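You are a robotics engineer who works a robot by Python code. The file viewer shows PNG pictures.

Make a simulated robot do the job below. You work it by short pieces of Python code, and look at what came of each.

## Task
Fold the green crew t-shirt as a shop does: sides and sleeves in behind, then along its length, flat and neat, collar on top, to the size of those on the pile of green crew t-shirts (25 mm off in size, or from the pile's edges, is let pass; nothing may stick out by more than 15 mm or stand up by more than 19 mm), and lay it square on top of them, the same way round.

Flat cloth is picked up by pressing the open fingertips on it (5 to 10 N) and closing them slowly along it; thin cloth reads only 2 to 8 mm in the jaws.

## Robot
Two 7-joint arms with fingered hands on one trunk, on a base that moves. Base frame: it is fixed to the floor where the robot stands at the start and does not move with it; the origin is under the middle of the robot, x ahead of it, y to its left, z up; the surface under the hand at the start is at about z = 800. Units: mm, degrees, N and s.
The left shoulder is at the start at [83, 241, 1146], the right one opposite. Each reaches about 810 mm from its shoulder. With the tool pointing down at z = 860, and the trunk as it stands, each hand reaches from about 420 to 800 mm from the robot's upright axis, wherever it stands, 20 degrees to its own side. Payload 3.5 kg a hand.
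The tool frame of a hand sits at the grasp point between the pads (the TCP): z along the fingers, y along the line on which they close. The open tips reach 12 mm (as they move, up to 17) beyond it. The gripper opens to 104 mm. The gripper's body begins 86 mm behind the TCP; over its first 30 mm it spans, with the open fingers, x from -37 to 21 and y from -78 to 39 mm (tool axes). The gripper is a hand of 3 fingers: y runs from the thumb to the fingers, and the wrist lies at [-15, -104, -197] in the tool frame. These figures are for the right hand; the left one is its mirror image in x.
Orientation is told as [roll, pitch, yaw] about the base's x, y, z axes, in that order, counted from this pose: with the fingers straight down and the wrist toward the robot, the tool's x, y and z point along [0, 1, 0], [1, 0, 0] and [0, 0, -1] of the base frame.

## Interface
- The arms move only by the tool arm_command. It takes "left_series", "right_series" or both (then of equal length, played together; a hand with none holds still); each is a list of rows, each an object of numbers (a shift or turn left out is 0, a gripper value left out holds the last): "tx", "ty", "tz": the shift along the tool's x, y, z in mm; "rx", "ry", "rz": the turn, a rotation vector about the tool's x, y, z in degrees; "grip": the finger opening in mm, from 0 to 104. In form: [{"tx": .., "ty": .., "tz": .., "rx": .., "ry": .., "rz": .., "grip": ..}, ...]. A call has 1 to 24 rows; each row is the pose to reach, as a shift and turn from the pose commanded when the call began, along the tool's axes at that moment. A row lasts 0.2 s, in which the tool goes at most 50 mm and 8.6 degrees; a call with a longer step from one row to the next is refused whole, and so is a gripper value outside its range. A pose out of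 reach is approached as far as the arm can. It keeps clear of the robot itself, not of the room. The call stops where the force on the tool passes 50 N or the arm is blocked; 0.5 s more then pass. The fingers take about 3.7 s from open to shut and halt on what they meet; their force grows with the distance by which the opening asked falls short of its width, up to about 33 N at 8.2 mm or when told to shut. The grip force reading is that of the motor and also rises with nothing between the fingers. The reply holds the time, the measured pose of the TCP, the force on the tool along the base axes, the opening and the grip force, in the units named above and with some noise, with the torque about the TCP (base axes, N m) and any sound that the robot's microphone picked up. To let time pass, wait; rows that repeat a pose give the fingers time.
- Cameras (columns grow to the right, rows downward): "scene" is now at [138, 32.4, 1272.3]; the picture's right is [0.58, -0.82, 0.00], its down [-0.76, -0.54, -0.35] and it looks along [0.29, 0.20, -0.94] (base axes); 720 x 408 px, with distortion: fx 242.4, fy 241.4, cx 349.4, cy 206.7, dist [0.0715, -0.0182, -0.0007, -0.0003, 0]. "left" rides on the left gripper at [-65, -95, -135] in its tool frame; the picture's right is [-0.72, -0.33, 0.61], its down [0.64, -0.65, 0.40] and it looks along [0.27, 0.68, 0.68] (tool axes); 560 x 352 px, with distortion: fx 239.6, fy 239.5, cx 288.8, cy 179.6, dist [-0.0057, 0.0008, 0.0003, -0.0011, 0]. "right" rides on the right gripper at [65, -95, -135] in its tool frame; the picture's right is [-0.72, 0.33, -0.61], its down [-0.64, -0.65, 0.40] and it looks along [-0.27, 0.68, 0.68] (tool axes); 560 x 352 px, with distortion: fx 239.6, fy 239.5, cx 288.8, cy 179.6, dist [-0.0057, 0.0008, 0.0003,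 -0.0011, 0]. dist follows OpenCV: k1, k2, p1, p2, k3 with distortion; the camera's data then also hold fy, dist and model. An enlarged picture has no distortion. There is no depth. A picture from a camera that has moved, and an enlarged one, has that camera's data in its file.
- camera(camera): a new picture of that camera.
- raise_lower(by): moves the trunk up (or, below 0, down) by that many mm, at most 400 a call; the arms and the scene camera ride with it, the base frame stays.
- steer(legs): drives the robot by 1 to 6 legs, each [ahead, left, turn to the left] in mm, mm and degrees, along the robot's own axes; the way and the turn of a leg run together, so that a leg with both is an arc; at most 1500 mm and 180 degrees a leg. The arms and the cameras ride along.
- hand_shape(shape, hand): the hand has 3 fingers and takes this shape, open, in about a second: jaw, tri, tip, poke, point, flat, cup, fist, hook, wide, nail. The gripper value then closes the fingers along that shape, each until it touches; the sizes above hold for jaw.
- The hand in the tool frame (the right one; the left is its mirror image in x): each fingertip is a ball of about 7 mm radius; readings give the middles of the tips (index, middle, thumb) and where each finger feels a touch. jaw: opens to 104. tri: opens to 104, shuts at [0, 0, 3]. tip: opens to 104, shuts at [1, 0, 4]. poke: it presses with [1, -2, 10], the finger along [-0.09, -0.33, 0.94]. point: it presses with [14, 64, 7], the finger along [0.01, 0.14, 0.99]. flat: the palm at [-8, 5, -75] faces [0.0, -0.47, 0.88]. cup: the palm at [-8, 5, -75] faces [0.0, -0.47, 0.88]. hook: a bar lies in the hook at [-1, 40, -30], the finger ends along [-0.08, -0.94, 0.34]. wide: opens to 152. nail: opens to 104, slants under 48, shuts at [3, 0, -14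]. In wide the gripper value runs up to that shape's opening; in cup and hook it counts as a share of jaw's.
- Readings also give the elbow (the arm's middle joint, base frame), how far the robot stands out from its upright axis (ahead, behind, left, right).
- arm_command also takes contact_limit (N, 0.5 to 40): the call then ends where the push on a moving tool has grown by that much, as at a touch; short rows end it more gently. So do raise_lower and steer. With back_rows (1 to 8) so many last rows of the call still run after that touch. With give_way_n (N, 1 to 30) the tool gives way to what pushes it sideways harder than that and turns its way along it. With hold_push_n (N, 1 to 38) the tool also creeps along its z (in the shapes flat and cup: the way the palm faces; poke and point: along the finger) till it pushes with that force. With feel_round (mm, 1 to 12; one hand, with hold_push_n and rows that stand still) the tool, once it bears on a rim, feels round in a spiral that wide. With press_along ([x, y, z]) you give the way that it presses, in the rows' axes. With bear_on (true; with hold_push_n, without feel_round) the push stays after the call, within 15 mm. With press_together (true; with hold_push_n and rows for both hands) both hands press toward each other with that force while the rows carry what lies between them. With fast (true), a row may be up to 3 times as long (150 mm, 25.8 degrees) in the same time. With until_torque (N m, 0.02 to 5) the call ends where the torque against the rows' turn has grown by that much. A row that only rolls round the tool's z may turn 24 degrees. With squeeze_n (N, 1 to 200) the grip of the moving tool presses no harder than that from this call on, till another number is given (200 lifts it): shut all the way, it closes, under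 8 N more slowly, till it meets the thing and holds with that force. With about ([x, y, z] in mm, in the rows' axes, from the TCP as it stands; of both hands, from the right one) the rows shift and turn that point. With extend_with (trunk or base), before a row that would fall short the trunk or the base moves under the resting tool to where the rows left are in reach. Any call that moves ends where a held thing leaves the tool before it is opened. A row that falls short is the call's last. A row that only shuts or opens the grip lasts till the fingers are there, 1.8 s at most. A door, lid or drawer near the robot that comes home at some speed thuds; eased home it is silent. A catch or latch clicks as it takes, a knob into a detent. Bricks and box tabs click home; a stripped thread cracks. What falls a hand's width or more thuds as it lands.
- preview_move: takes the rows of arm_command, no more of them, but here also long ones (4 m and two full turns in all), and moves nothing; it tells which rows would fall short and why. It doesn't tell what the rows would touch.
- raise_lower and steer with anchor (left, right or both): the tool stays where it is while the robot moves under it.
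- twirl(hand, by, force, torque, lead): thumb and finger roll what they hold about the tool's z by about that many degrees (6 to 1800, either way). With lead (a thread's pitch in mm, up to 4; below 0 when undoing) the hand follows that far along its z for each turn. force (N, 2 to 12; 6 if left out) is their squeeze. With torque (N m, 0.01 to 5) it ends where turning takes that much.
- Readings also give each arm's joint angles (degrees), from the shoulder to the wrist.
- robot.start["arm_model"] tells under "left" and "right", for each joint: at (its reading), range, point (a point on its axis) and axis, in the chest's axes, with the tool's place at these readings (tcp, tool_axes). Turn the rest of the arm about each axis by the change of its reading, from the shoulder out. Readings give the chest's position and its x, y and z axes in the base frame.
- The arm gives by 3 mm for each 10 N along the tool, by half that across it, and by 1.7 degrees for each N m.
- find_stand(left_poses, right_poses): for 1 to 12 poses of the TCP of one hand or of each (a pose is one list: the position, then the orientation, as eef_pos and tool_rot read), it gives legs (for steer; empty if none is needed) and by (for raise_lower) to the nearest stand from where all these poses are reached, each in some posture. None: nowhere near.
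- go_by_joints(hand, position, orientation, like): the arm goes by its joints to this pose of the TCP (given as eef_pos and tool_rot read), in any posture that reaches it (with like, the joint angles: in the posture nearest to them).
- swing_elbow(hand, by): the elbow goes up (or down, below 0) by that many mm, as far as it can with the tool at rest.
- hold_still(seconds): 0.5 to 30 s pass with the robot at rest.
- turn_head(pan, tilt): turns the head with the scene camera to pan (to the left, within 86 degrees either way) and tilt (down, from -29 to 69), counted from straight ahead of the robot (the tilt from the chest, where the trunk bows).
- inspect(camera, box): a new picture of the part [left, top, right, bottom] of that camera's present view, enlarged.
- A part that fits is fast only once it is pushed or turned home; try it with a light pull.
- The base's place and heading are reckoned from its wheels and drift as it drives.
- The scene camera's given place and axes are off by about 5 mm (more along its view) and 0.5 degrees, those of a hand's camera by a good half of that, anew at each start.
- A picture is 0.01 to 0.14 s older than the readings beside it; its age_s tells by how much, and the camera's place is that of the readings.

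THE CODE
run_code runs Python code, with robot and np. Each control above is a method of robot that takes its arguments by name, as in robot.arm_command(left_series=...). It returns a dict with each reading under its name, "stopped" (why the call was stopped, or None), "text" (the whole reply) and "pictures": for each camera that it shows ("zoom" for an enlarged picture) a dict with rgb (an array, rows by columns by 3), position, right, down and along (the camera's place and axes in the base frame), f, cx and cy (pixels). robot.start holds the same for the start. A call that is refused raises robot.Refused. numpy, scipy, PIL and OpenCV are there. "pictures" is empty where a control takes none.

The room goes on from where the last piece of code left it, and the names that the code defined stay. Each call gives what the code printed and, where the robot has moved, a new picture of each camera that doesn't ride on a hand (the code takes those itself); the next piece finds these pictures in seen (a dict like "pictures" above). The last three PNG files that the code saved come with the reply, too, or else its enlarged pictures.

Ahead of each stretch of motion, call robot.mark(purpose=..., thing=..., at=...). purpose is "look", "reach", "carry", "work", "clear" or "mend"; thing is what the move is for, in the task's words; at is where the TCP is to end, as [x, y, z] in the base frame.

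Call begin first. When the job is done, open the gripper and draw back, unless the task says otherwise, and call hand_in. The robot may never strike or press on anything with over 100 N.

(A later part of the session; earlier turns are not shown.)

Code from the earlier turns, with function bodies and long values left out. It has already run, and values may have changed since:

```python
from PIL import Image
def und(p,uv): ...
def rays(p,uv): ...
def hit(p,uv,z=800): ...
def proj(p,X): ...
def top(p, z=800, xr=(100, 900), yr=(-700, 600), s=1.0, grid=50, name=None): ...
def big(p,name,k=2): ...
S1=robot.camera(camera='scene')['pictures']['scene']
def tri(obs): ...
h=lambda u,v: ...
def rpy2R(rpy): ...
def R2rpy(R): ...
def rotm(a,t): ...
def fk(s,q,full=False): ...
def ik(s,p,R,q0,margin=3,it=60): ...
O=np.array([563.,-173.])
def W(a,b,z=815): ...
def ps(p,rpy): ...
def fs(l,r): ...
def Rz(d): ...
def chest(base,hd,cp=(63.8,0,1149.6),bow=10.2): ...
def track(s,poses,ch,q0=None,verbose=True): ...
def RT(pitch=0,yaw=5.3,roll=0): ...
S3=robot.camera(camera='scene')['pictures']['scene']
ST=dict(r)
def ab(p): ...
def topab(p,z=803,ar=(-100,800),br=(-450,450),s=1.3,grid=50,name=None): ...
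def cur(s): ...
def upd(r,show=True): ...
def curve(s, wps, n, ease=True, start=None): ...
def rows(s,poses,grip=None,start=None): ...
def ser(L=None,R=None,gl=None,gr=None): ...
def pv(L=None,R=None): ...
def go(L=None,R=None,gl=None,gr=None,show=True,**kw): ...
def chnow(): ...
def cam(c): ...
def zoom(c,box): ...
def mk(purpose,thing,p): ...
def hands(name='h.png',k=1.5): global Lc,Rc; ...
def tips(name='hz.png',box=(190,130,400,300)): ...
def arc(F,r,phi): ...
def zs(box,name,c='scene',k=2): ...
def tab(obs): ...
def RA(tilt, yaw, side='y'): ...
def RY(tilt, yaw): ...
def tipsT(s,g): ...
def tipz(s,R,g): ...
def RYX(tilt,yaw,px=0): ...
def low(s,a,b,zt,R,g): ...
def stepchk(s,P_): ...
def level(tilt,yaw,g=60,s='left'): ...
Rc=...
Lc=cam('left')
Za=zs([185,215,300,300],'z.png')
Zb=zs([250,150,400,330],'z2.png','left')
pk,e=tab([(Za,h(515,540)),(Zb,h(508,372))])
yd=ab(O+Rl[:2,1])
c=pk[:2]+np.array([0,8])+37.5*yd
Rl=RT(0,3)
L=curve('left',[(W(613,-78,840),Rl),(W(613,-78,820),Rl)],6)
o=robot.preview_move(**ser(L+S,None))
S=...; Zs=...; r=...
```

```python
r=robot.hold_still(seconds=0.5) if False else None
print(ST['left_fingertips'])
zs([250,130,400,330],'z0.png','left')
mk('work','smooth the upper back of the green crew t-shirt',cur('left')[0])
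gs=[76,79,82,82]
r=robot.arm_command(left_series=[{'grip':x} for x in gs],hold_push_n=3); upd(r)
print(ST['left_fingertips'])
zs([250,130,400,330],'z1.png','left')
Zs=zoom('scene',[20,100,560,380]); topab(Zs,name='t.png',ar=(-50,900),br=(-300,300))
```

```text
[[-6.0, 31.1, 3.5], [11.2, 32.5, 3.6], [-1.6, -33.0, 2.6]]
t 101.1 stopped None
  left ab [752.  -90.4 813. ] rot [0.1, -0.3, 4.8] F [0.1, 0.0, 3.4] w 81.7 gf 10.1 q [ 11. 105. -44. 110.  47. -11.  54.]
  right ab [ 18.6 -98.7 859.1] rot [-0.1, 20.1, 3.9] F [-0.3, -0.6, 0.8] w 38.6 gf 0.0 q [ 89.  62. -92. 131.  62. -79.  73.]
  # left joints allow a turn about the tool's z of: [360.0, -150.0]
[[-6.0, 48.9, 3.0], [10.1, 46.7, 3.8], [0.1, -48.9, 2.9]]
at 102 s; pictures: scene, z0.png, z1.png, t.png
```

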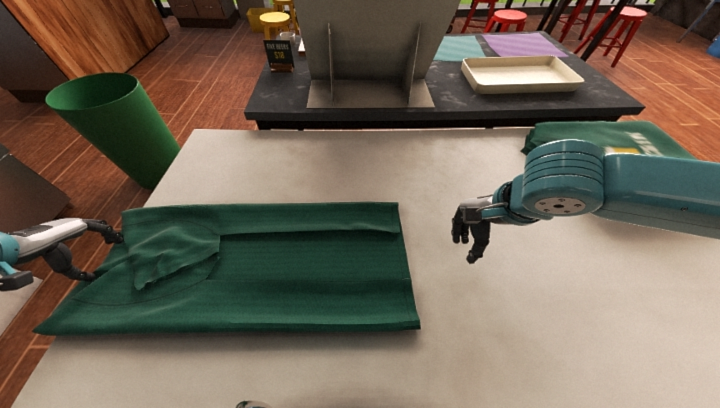

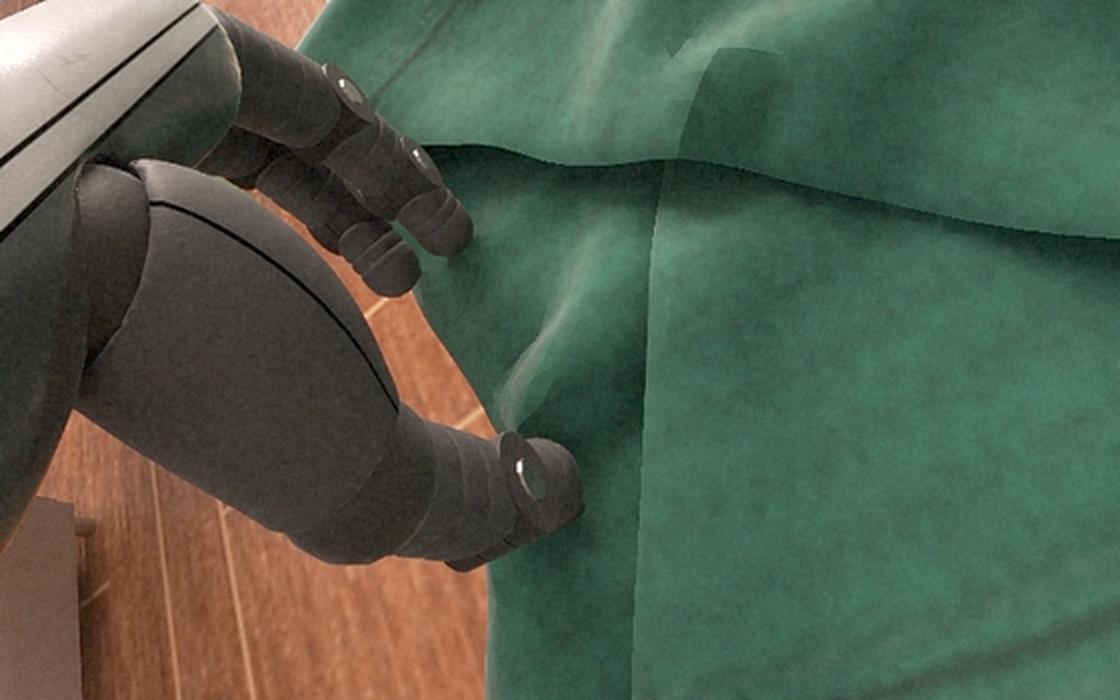

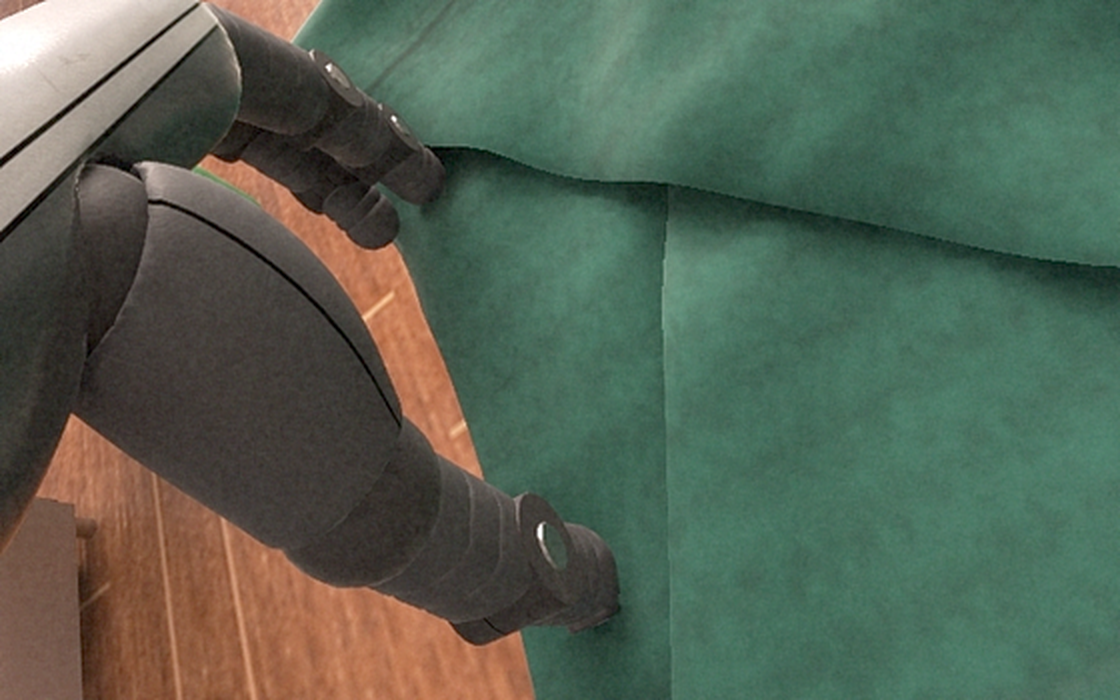

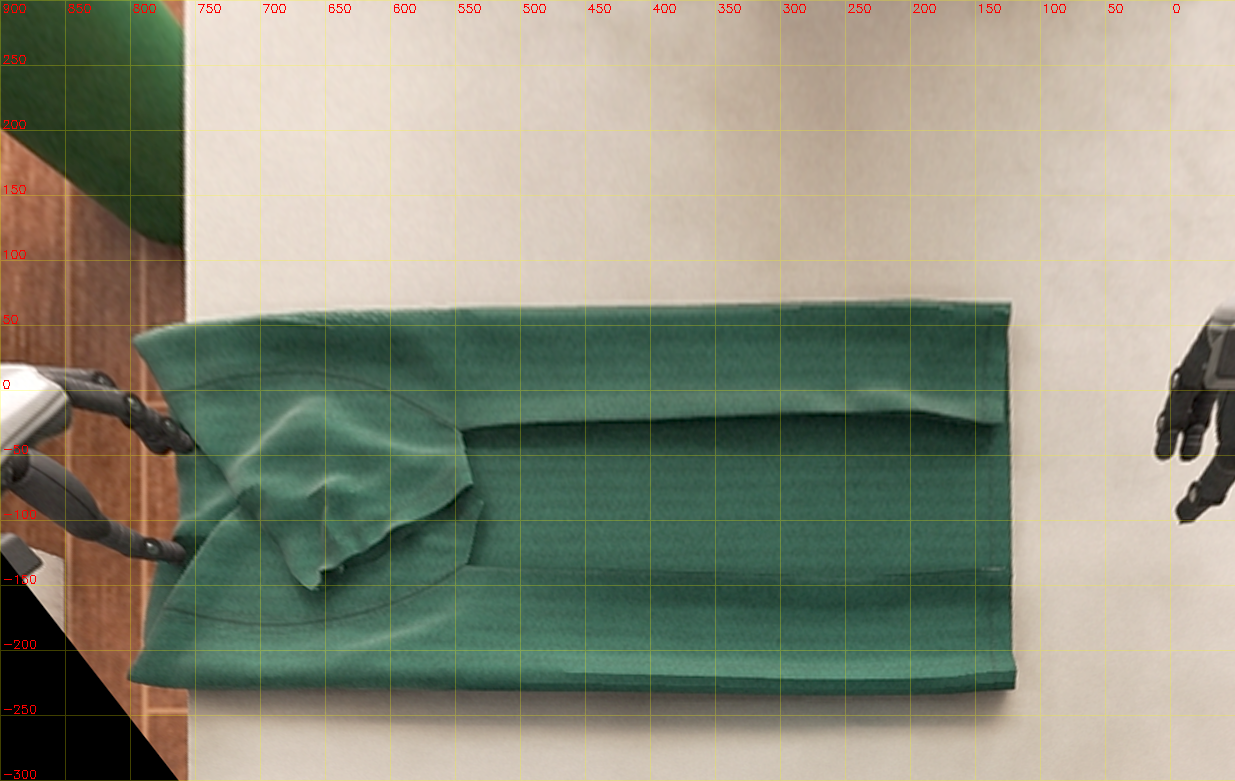

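```python
def segd(p1,q1,p2,q2):
    t=np.linspace(0,1,12)[:,None]
    A1=p1+(q1-p1)*t;A2=p2+(q2-p2)*t
    return np.linalg.norm(A1[:,None]-A2[None],axis=2).min()
def skel(s,q,ch):
    c,Rc=ch;p,R,pts,_=fk(s,q,True)
    cm=p+R@np.array([65 if s=='right' else -65,-95,-135])
    return [Rc@x+c for x in (pts[1],pts[3],pts[5],p,cm)]
def both(seq,ql=None,qr=None):
    ql=np.array(ql if ql is not None else ST['left_joint angles']);qr=np.array(qr if qr is not None else ST['right_joint angles'])
    for ch,(pl,Rl),(pr,Rr) in seq:
        c,Rc=ch
        ql,el=ik('left',Rc.T@(pl-c),Rc.T@Rl,ql,it=150);qr,er=ik('right',Rc.T@(pr-c),Rc.T@Rr,qr,it=150)
        a=skel('left',ql,ch);b=skel('right',qr,ch)
        sg=[(0,1),(1,2),(2,3),(2,4)]
        d=min(segd(a[i],a[j],b[k],b[l]) for i,j in sg for k,l in sg)
        print(ab(pl).round(),'L %.0f'%el,ql.round().astype(int),'R %.0f'%er,qr.round().astype(int),'gap %.0f'%d,'elb',ab(a[1]).round(),ab(b[1]).round())
    return ql,qr
c0=chnow(); c1=chest(W(400,-497)[:2],5)
def HP(a,z,lead=0): return (W(a,28,z),RT(-lead,-85)),(W(a,-203,z),RT(lead,95))
seq=[(c0,(W(500,0,900),RT(0,-30)),(W(80,-150,880),RT(0,45))),(c0,*HP(156,815)),(c0,*HP(230,920)),(c0,*HP(330,1010)),(c1,*HP(480,1010)),(c1,*HP(600,980)),(c1,*HP(680,900)),(c1,*HP(737,840))]
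both(seq)
print()
fs([ps(HP(156,815)[0][0],[0,0,-85])],[ps(HP(156,815)[1][0],[0,0,95])])
fs([ps(HP(737,840)[0][0],[0,0,-85])],[ps(HP(737,840)[1][0],[0,0,95])])
fs([ps(HP(737,840)[0][0],[0,0,-85]),ps(HP(560,1000)[0][0],[0,0,-85])],[ps(HP(737,840)[1][0],[0,0,95]),ps(HP(560,1000)[1][0],[0,0,95])])
```

```text
[500.   0. 900.] L 0 [-36 130  22 117  78 -16  33] R 30 [ 85  69 -92 141  58 -54  38] gap 441 elb [ 714. -250. 1265.] [-262. -285. 1110.]
[156.  28. 815.] L 175 [-63 144  56 112 110 -15 -30] R 0 [  82   54 -103  137   64  -43   -4] gap 232 elb [ 647. -163. 1205.] [-218. -228. 1076.]
[230.  28. 920.] L 81 [-63 144  63 105 122 -25 -40] R 0 [ 94  38 -91 139  74 -55  14] gap 206 elb [ 646. -163. 1209.] [-153. -161. 1117.]
[ 330.   28. 1010.] L 10 [-63 144  76  89 130 -57 -47] R 0 [105  15 -81 125  85 -61  24] gap 215 elb [ 644. -163. 1215.] [ -44. -119. 1175.]
[ 480.   28. 1010.] L 8 [-63 144  76  89 129 -57 -47] R 0 [105  15 -81 125  85 -61  24] gap 216 elb [ 793. -160. 1215.] [ 107. -118. 1175.]
[600.  28. 980.] L 0 [-63 132  71  87 134 -64 -63] R 0 [103  -7 -86 103  79 -58  24] gap 199 elb [ 846. -197. 1201.] [ 225. -119. 1163.]
[680.  28. 900.] L 0 [-63 128  53  80 145 -60 -85] R 8 [ 87 -20 -90  85  67 -56  17] gap 192 elb [ 861. -210. 1189.] [ 288. -147. 1085.]
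[737.  28. 840.] L 5 [ -63  132   36   72  161  -57 -105] R 69 [ 63 -20 -82  75  49 -59   5] gap 209 elb [ 853. -201. 1185.] [ 288. -193.  984.]

legs: [[0.0, 0.0, -15.0]]
by: 0.0
legs: [[0.0, 225.0, 0.0]]
by: 0.0
legs: [[0.0, 225.0, 0.0]]
by: 0.0
at 102 s; pictures: scene
```

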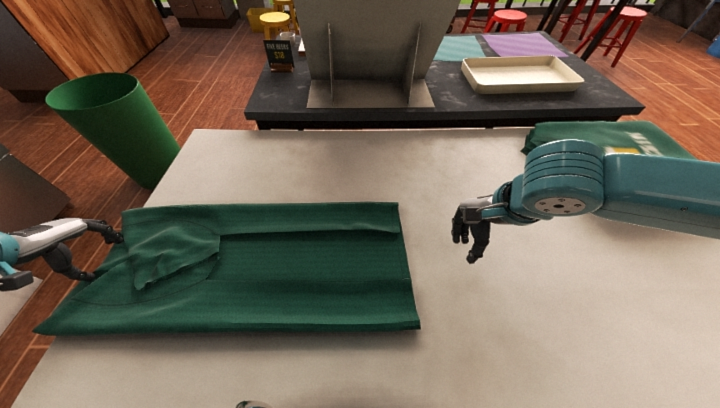

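```python
c1=chest(W(462,-497)[:2],5)
seq=[(c0,*HP(156,815)),(c0,*HP(230,920)),(c0,*HP(300,1000)),(c1,*HP(510,1000)),(c1,*HP(600,970)),(c1,*HP(680,900)),(c1,*HP(737,840))]
both(seq,ql=[60,40,-45,70,90,-65,-60])
L=curve('left',[(W(745,-88,870),RT(0,3)),(W(560,-30,900),RT(0,-35)),(W(300,20,895),RT(0,-75)),(W(158,28,858),RT(0,-85))],22)
R=curve('right',[(W(80,-170,875),RT(5,55)),(W(158,-203,858),RT(0,95))],22)
print(stepchk('left',L),stepchk('right',R))
o=pv(L,R)
```

```text
[156.  28. 815.] L 0 [ 70   0 -63  61  75 -67 -43] R 0 [  85   53 -107  137   63  -41   -2] gap 219 elb [ 465. -148. 1006.] [-217. -223. 1085.]
[230.  28. 920.] L 0 [ 76  13 -57  79  82 -79 -35] R 0 [ 97  37 -94 139  75 -52  15] gap 219 elb [ 535. -135. 1039.] [-153. -160. 1129.]
[ 300.   28. 1000.] L 0 [ 82  22 -51  84  90 -88 -34] R 0 [106  22 -84 130  86 -58  22] gap 219 elb [ 581. -135. 1074.] [ -77. -127. 1180.]
[ 510.   28. 1000.] L 0 [ 82  22 -51  85  90 -88 -33] R 0 [106  22 -84 130  86 -58  22] gap 219 elb [ 793. -133. 1073.] [ 133. -127. 1180.]
[600.  28. 970.] L 0 [ 76  34 -47  88  94 -90 -43] R 0 [104   4 -89 116  78 -56  27] gap 219 elb [ 853. -166. 1056.] [ 226. -113. 1167.]
[680.  28. 900.] L 0 [ 66  43 -45  85  95 -87 -58] R 0 [ 97 -11 -97  98  71 -50  26] gap 206 elb [ 893. -206. 1032.] [ 305. -124. 1126.]
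[737.  28. 840.] L 0 [ 60  47 -45  77  96 -85 -71] R 3 [ 74 -20 -90  81  57 -58  11] gap 201 elb [ 906. -228. 1019.] [ 350. -168. 1026.]
(np.float64(40.51383734017681), np.float64(6.624502710427338)) (np.float64(9.971054788176861), np.float64(5.661659314950058))
right hand would fall short: row 9, 10, 11, 12, 13, 14, 15, 16, 17, 18 (row 9: joint 4 at its end (1 is at the shoulder); short by 12.0 mm and 5.0 degrees; another posture of the arm reaches the last pose; with extend_with the robot looks for a place from which the rows are in reach)
left fingertips at the last pose, as now bent (base frame): [[574.0, -55.0, 853.0], [591.0, -52.0, 854.0], [573.0, 27.0, 855.0]]
right fingertips at the last pose, as now bent (base frame): [[338.0, -8.0, 854.0], [355.0, -6.0, 854.0], [349.0, -61.0, 855.0]]
at 102 s; pictures: scene
```

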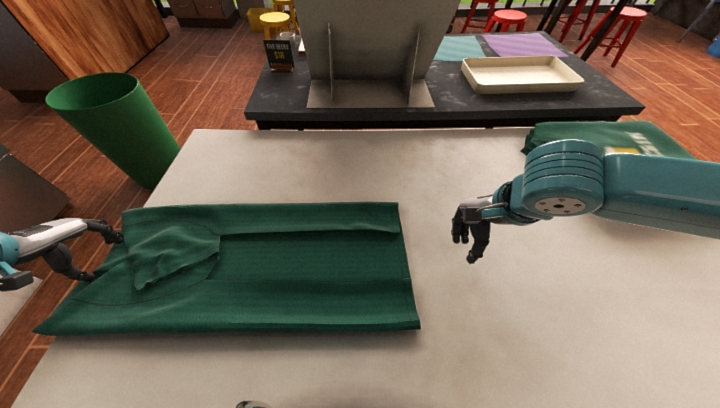

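```python
R=curve('right',[(W(110,-95,870),RT(8,45)),(W(165,-140,868),RT(0,85)),(W(158,-203,858),RT(0,95))],22)
o=robot.preview_move(**ser(L,R)); print(o['text'].split('\n')[0])
if 'every row' in o['text']:
    mk('reach','hem corners of the green crew t-shirt',W(158,28,816))
    go(L,R,[82]*3+list(np.linspace(78,46,9))+[46]*10,46)
    Zs=zs([20,100,560,380],'z.png')
    hands()
    t1=topab(Lc,z=806,ar=(80,260),br=(-80,100),s=4,grid=10);t2=topab(Rc,z=806,ar=(80,260),br=(-270,-90),s=4,grid=10)
    Image.fromarray(np.hstack([t1,t2])).save('t.png')
```

```text
every row is in reach
t 105.5 stopped None
  left ab [323.6  17.5 895.7] rot [-0.2, 0.1, -71.6] F [-0.6, 0.1, 1.0] w 44.6 gf 0.2 q [-66. 147.  61.  96. -60.  34. 148.]
  right ab [ 165.2 -136.2  868.9] rot [-0.1, 0.3, 83.1] F [0.1, -0.7, 0.0] w 44.2 gf 0.1 q [ 91.  51. -98. 132.  72. -47.   6.]
  # left hand out of reach, approached as far as the arm can: row 16 (row 16: joint 1, 2 at its end (1 is at the shoulder); short by 6.0 mm and 1.0 degrees)
  # left joints allow a turn about the tool's z of: [0.0, -10.0]
  # right joints allow a turn about the tool's z of: [40.0, -200.0]
at 106 s; pictures: scene, z.png, h.png, t.png
```

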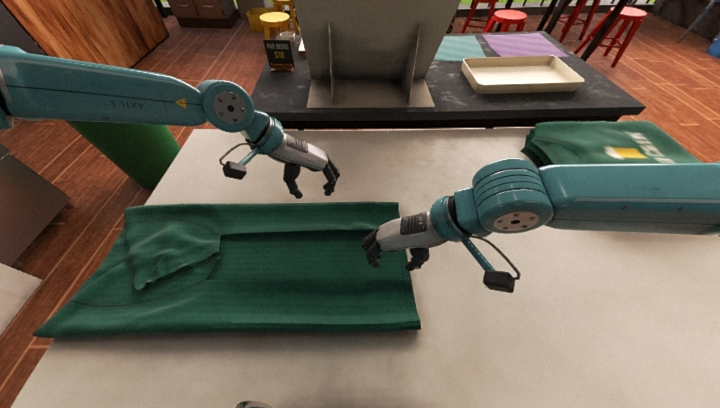

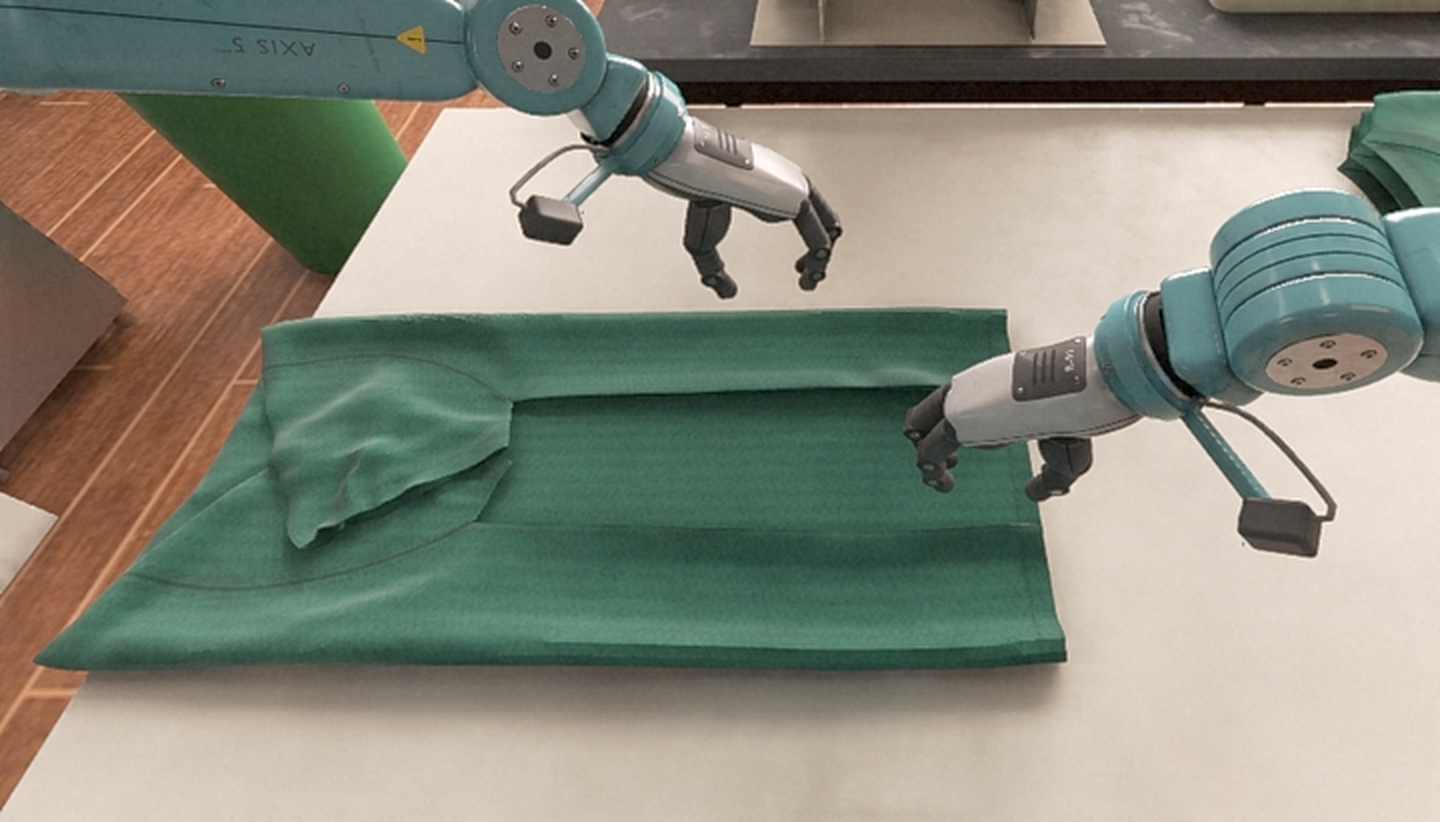

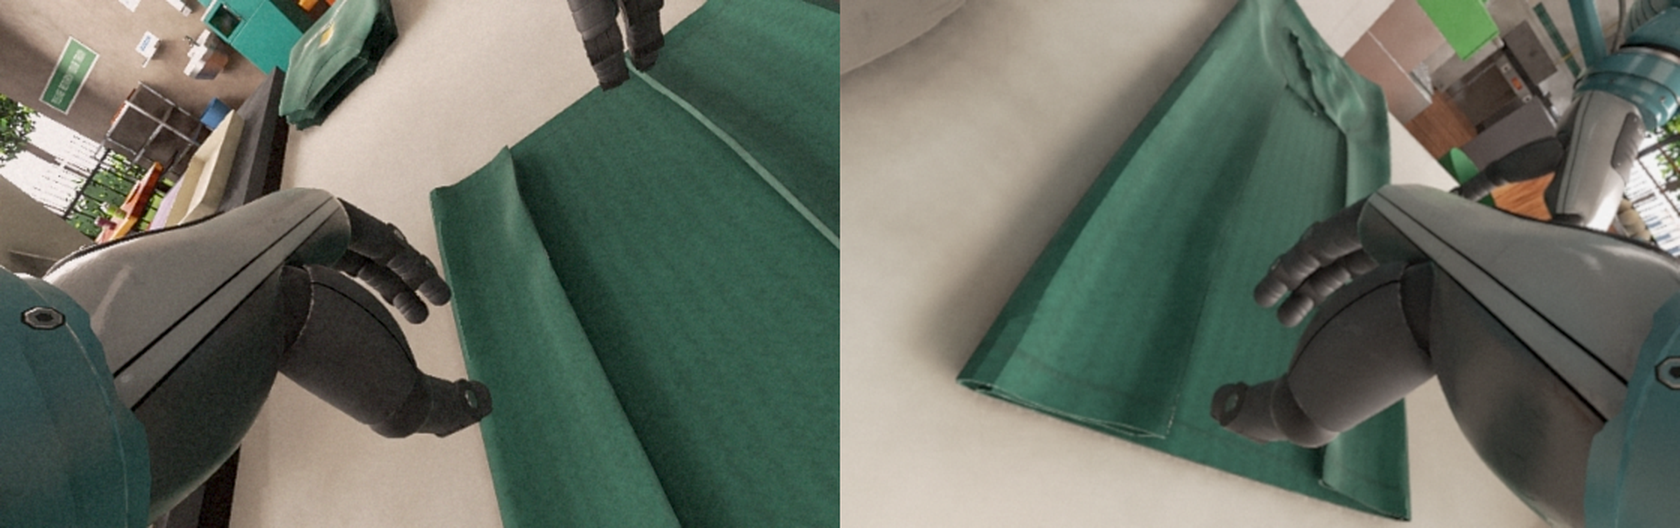

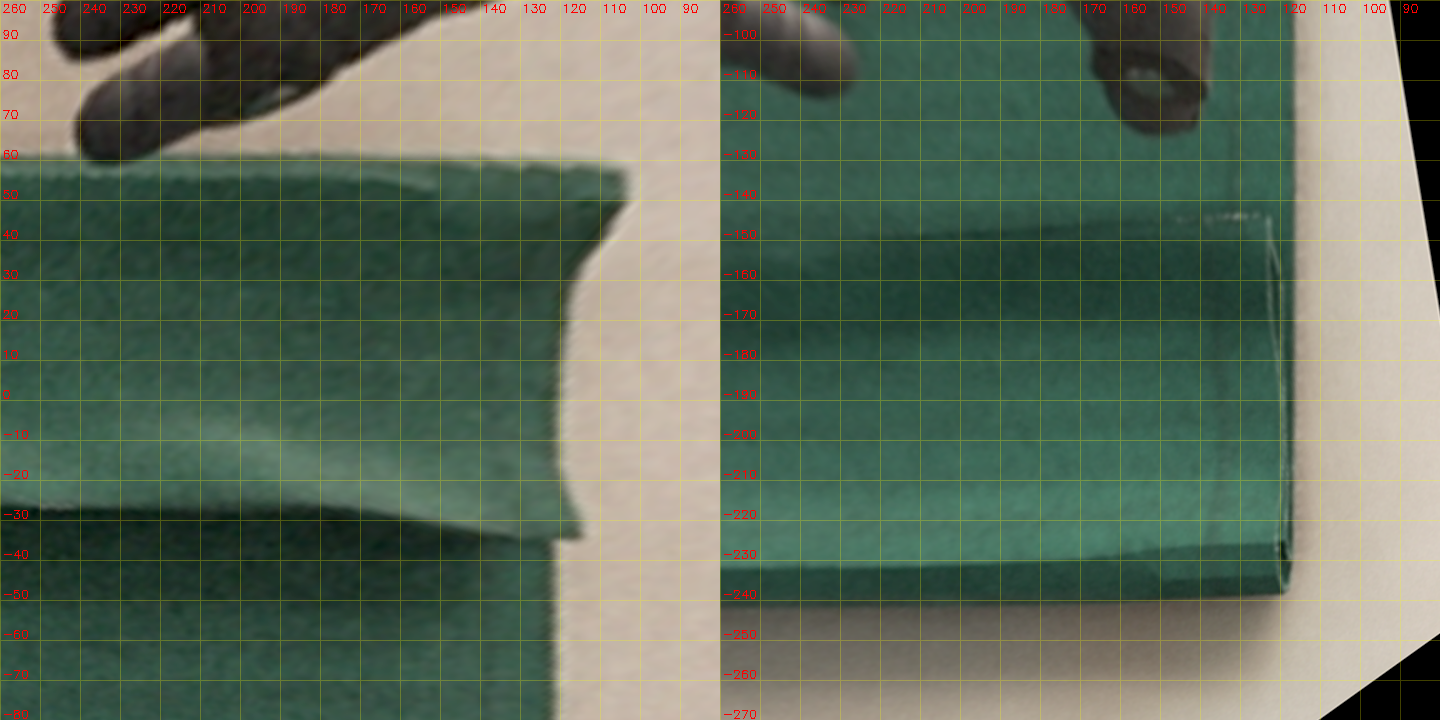

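```python
ch=chnow();c,Rc_=ch
q0=np.array(ST['left_joint angles'])
def simj(q0,q1,n=11):
    for t in np.linspace(0,1,n):
        q=q0+(q1-q0)*t; s=skel('left',q,ch); p,R_=fk('left',q)
        print('%.1f'%t,'tcp',ab(s[3]).round(),'wr',ab(s[2]).round(),'cam',ab(s[4]).round(),'el',ab(s[1]).round(),(Rc_@R_)[:,2].round(2))
for tgt in [(W(200,28,930),RT(0,-85))]:
    q1,e=ik('left',Rc_.T@(tgt[0]-c),Rc_.T@tgt[1],[76,13,-57,79,82,-79,-35]); print(q1.round(),e)
    simj(q0,q1)
print(ST['chest position'])
o=robot.preview_move(**ser(curve('left',[(W(420,0,960),RT(0,-72))],5),None)); print(o['text'])
```

```text
[ 78.   9. -58.  75.  81. -79. -33.] 0.05551832935440888
0.0 tcp [323.  17. 895.] wr [ 428.    9. 1093.] cam [ 401.  -67. 1031.] el [ 633. -152. 1195.] [-0.  0. -1.]
0.1 tcp [446. 109. 975.] wr [ 558.   18. 1146.] cam [ 508.  -27. 1070.] el [ 695. -210. 1233.] [ 0.31 -0.04 -0.95]
0.2 tcp [ 596.  155. 1058.] wr [ 679.  -13. 1179.] cam [ 616.  -16. 1100.] el [ 744. -279. 1238.] [ 0.59  0.06 -0.8 ]
0.3 tcp [ 753.  146. 1102.] wr [ 774.  -65. 1173.] cam [ 712.  -26. 1102.] el [ 777. -342. 1208.] [ 0.71  0.26 -0.65]
0.4 tcp [ 876.  105. 1071.] wr [ 829. -107. 1126.] cam [ 778.  -43. 1065.] el [ 791. -383. 1151.] [ 0.65  0.44 -0.62]
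0.5 tcp [918.  75. 973.] wr [ 834. -116. 1056.] cam [789. -45. 998.] el [ 785. -390. 1080.] [ 0.5   0.46 -0.74]
0.6 tcp [854.  83. 860.] wr [790. -85. 993.] cam [734. -24. 933.] el [ 758. -362. 1015.] [ 0.35  0.28 -0.9 ]
0.7 tcp [701. 118. 794.] wr [700. -26. 966.] cam [623.   6. 907.] el [ 714. -306.  973.] [ 0.2   0.03 -0.98]
0.8 tcp [506. 136. 801.] wr [579.  33. 986.] cam [492.  19. 934.] el [ 654. -236.  965.] [ 0.06 -0.13 -0.99]
0.9 tcp [326. 105. 861.] wr [ 441.   62. 1048.] cam [378.   2. 995.] el [ 585. -172.  992.] [-0.03 -0.13 -0.99]
1.0 tcp [200.  28. 930.] wr [ 304.   44. 1127.] cam [ 295.  -37. 1065.] el [ 510. -129. 1047.] [ 0. -0. -1.]
[106.8, 35.1, 1149.3]
every row is in reach
left fingertips at the last pose, as now bent (base frame): [[528.0, 215.0, 956.0], [544.0, 220.0, 956.0], [515.0, 275.0, 956.0]]
at 106 s; pictures: scene
```

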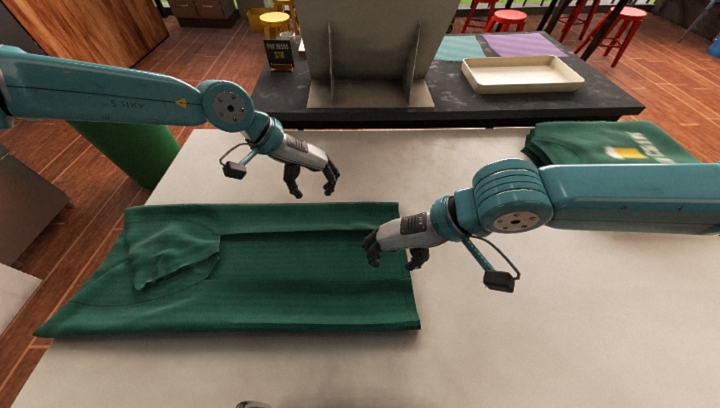

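```python
def pathstat(q0,q1):
    P_=np.array([skel('left',q0+(q1-q0)*t,ch)[3] for t in np.linspace(0,1,21)])
    d=P_[-1]-P_[0]; u=np.clip(((P_-P_[0])@d)/(d@d),0,1)
    return np.linalg.norm(P_-P_[0]-u[:,None]*d,axis=1).max(), P_[:,2].min()
res=[]
for a_ in (520,580,640,700):
  for b_ in (-80,0,60):
    for z_ in (940,1000):
      for yaw in (-70,-45,-20):
        q1,e=ik('left',Rc_.T@(W(a_,b_,z_)-c),Rc_.T@RT(0,yaw),[40,65,-35,105,80,-70,-10])
        if e<1 and q1[1]<80:
            dv,zm=pathstat(q0,q1); res.append((round(dv),round(zm),a_,b_,z_,yaw,q1.round()))
res.sort(key=lambda x:x[0])
for x in res[:8]: print(x)
x=res[0]; simj(q0,x[-1])
```

```text
(244, 895, 520, -80, 940, -20, array([ 39.,  78., -26., 138.,  67., -67.,  30.]))
(253, 895, 640, 0, 940, -20, array([ 41.,  77., -24., 108.,  83., -63.,  -2.]))
(258, 895, 640, 0, 1000, -20, array([ 51.,  75., -22., 107.,  85., -75.,  -1.]))
(261, 895, 520, -80, 1000, -20, array([ 51.,  75., -23., 137.,  77., -79.,  29.]))
(263, 895, 700, 0, 1000, -20, array([ 48.,  79., -20.,  97.,  92., -73., -13.]))
(266, 895, 580, 0, 940, -20, array([ 46.,  70., -28., 115.,  73., -69.,  10.]))
(270, 895, 520, -80, 940, -45, array([ 40.,  77., -25., 129.,  88., -64.,  -7.]))
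(273, 895, 580, 0, 1000, -20, array([ 56.,  68., -26., 115.,  78., -79.,  10.]))
0.0 tcp [323.  17. 895.] wr [ 428.    9. 1093.] cam [ 401.  -67. 1031.] el [ 633. -152. 1195.] [-0.  0. -1.]
0.1 tcp [359.  46. 944.] wr [4.840e+02 1.000e+00 1.124e+03] cam [ 443.  -63. 1056.] el [ 666. -183. 1230.] [ 0.15 -0.09 -0.98]
0.2 tcp [402.  74. 996.] wr [ 536.  -16. 1151.] cam [ 480.  -62. 1079.] el [ 696. -221. 1254.] [ 0.33 -0.15 -0.93]
0.3 tcp [ 456.   95. 1044.] wr [ 581.  -41. 1170.] cam [ 512.  -64. 1098.] el [ 723. -262. 1265.] [ 0.51 -0.14 -0.85]
0.4 tcp [ 518.  105. 1079.] wr [ 618.  -70. 1178.] cam [ 541.  -68. 1111.] el [ 746. -303. 1262.] [ 0.63 -0.06 -0.77]
0.5 tcp [ 579.  100. 1093.] wr [ 642.  -98. 1177.] cam [ 564.  -76. 1115.] el [ 765. -339. 1247.] [ 0.68  0.04 -0.73]
0.6 tcp [ 625.   81. 1081.] wr [ 653. -123. 1169.] cam [ 578.  -87. 1110.] el [ 779. -367. 1222.] [ 0.64  0.13 -0.75]
0.7 tcp [ 643.   54. 1048.] wr [ 651. -141. 1157.] cam [ 578. -103. 1098.] el [ 788. -383. 1190.] [ 0.54  0.16 -0.83]
0.8 tcp [ 626.   19. 1004.] wr [ 637. -154. 1146.] cam [ 561. -125. 1084.] el [ 791. -387. 1154.] [ 0.39  0.11 -0.92]
0.9 tcp [580. -24. 966.] wr [ 612. -161. 1139.] cam [ 533. -155. 1075.] el [ 789. -377. 1121.] [ 0.2   0.04 -0.98]
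1.0 tcp [521. -78. 942.] wr [ 579. -168. 1138.] cam [ 503. -193. 1076.] el [ 782. -355. 1092.] [ 0.01  0.   -1.  ]
at 106 s; pictures: none, as the robot has not moved
```

```python
mk('mend','left arm posture for the hem of the green crew t-shirt',W(520,-80,940))
try:
    r=robot.go_by_joints(hand='left',position=[float(x) for x in W(520,-80,940)],orientation=[0,0,-20],like=[39,78,-26,138,67,-67,30]); upd(r)
except robot.Refused as e: print('refused',e)
```

```text
t 109.5 stopped None
  left ab [520.3 -79.6 940.1] rot [0.2, -0.1, -20.0] F [-0.1, 0.1, 0.1] w 44.6 gf 0.1 q [ 38.  78. -25. 138.  67. -68.  30.]
  right ab [ 164.9 -135.7  868.4] rot [0.0, 0.4, 83.0] F [0.1, -0.6, 0.3] w 44.2 gf 0.1 q [ 91.  51. -98. 132.  72. -47.   6.]
at 109 s; pictures: scene
```

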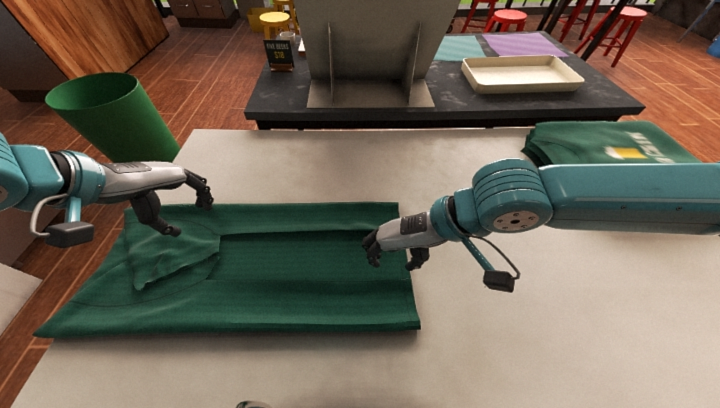

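```python
L=curve('left',[(W(400,0,915),RT(0,-45)),(W(240,30,885),RT(0,-76)),(W(159,30,850),RT(0,-85))],14)
R=curve('right',[(W(156,-207,850),RT(0,95))],14)
print(stepchk('left',L))
o=robot.preview_move(**ser(L,R)); print(o['text'].split('\n')[0])
if 'every row' in o['text']:
    mk('reach','hem corners of the green crew t-shirt',W(159,30,816))
    go(L,R,46,46)
    hands()
    t1=topab(Lc,z=806,ar=(80,260),br=(-80,100),s=4,grid=10);t2=topab(Rc,z=806,ar=(80,260),br=(-270,-90),s=4,grid=10)
    Image.fromarray(np.hstack([t1,t2])).save('t.png')
```

```text
(np.float64(35.169961623129225), np.float64(6.598004595566277))
every row is in reach
t 112.7 stopped None
  left ab [158.9  29.4 850.9] rot [-0.2, 0.1, -85.2] F [-0.2, 0.4, 1.1] w 44.6 gf 0.0 q [ 70.  -0. -57.  64.  72. -73. -41.]
  right ab [ 156.3 -206.9  850.1] rot [0.0, 0.2, 94.8] F [0.0, -0.5, 0.3] w 44.2 gf 0.1 q [  87.   55. -101.  141.   68.  -46.   -1.]
  # left joints allow a turn about the tool's z of: [30.0, -130.0]
  # right joints allow a turn about the tool's z of: [0.0, -190.0]
at 113 s; pictures: scene, h.png, t.png
```

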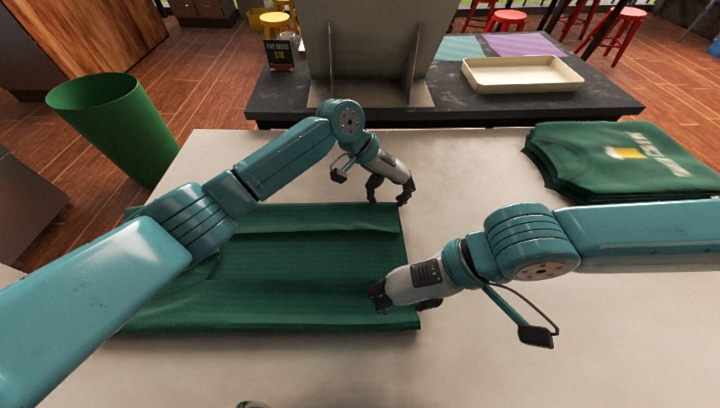

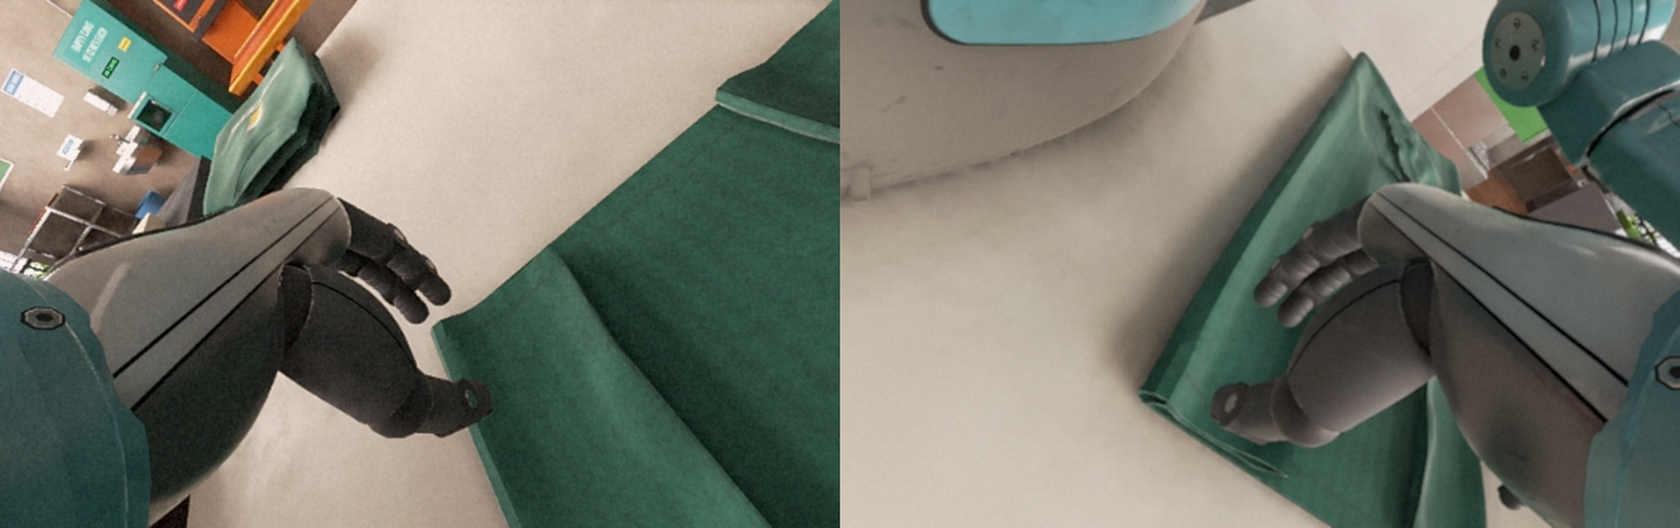

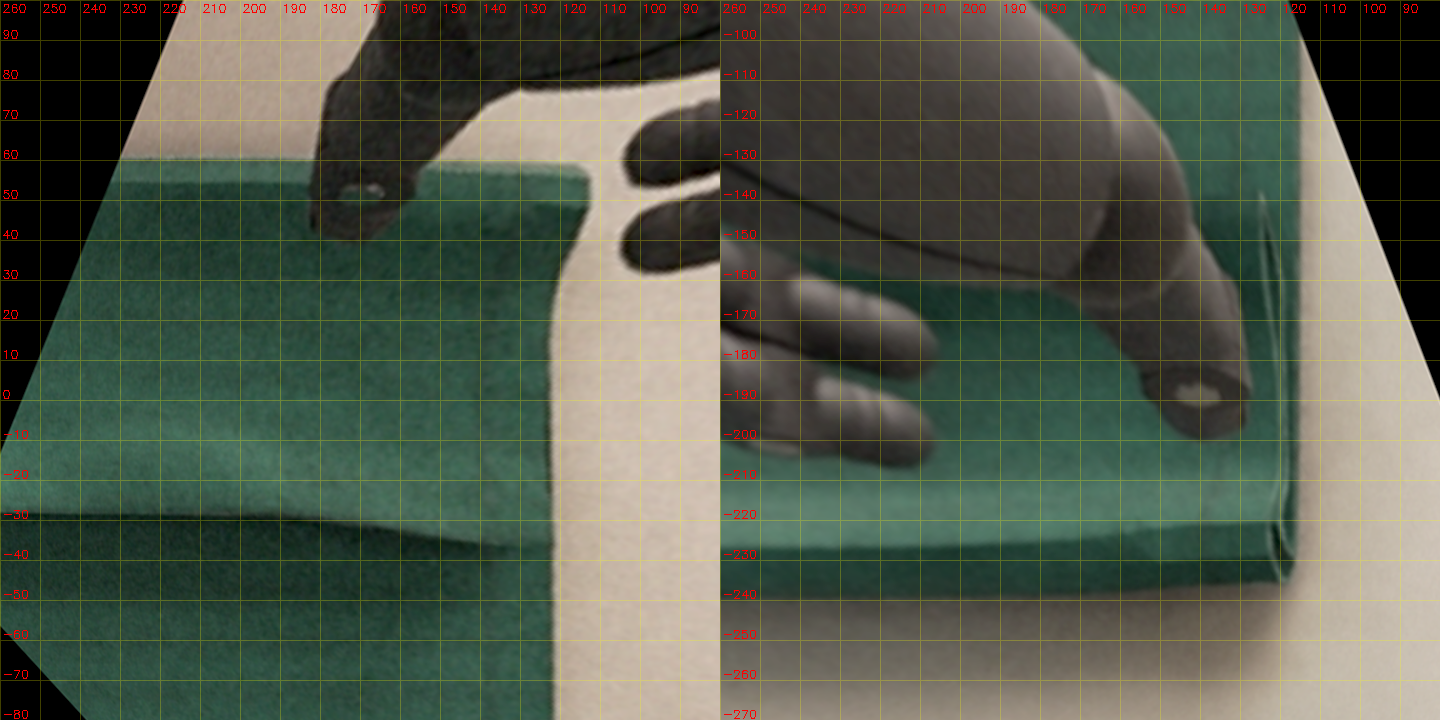

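```python
go(curve('left',[(W(160,29,823),RT(0,-85))],4),curve('right',[(W(155,-209,823),RT(0,95))],4),show=False)
r=robot.arm_command(left_series=[{}]*8,right_series=[{}]*8,hold_push_n=7); upd(r)
tips('hz0.png')
ok=all(4<ST[s+'_contact_force'][2]<11 for s in('left','right'))
if ok:
    mk('work','pinch the hem corners of the green crew t-shirt',W(182,29,815))
    gs=[43,40,37,34,31,28,25,22,19,16,13,9,0,0]
    rl=[{'grip':x,'ty':-min(21,(46-x)*0.56)} for x in gs]
    rr=[{'grip':x,'ty':min(18,(46-x)*0.5)} for x in gs]
    r=robot.arm_command(left_series=rl,right_series=rr,hold_push_n=7,squeeze_n=20); upd(r)
    print(ST['left_fingertips'],ST['right_fingertips'])
    tips()
    Zs=zoom('scene',[20,100,560,380]); topab(Zs,name='t.png',ar=(-50,900),br=(-300,300))
```

```text
t 116.1 stopped None
  left ab [158.6  28.8 816.2] rot [0.0, -0.5, -84.8] F [-0.5, 0.6, 7.1] w 46.0 gf 0.0 q [ 67.  -1. -58.  61.  71. -70. -44.]
  right ab [ 155.4 -209.   815.8] rot [-0.1, -0.3, 95.3] F [0.7, 0.2, 5.8] w 46.0 gf 0.0 q [  81.   54. -104.  138.   63.  -42.   -4.]
  # left joints allow a turn about the tool's z of: [30.0, -130.0]
  # right joints allow a turn about the tool's z of: [10.0, -190.0]
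t 119.4 stopped None
  left ab [178.6  28.5 815.3] rot [-0.1, -0.6, -84.8] F [0.8, -1.7, 8.1] w 10.3 gf 20.2 q [ 66.   3. -57.  65.  71. -71. -44.]
  right ab [ 172.9 -209.3  814.1] rot [0.0, -0.4, 95.2] F [0.6, -1.7, 8.9] w 12.2 gf 20.1 q [  80.   50. -102.  137.   60.  -44.    0.]
  # left joints allow a turn about the tool's z of: [30.0, -140.0]
  # right joints allow a turn about the tool's z of: [20.0, -190.0]
[[-5.6, 11.2, 3.6], [9.8, 11.8, 2.8], [-0.9, -5.0, 1.4]] [[6.8, 11.7, 3.7], [-11.5, 11.7, 3.6], [0.8, -6.0, -0.5]]
at 119 s; pictures: scene, hz0.png, hz.png, t.png
```

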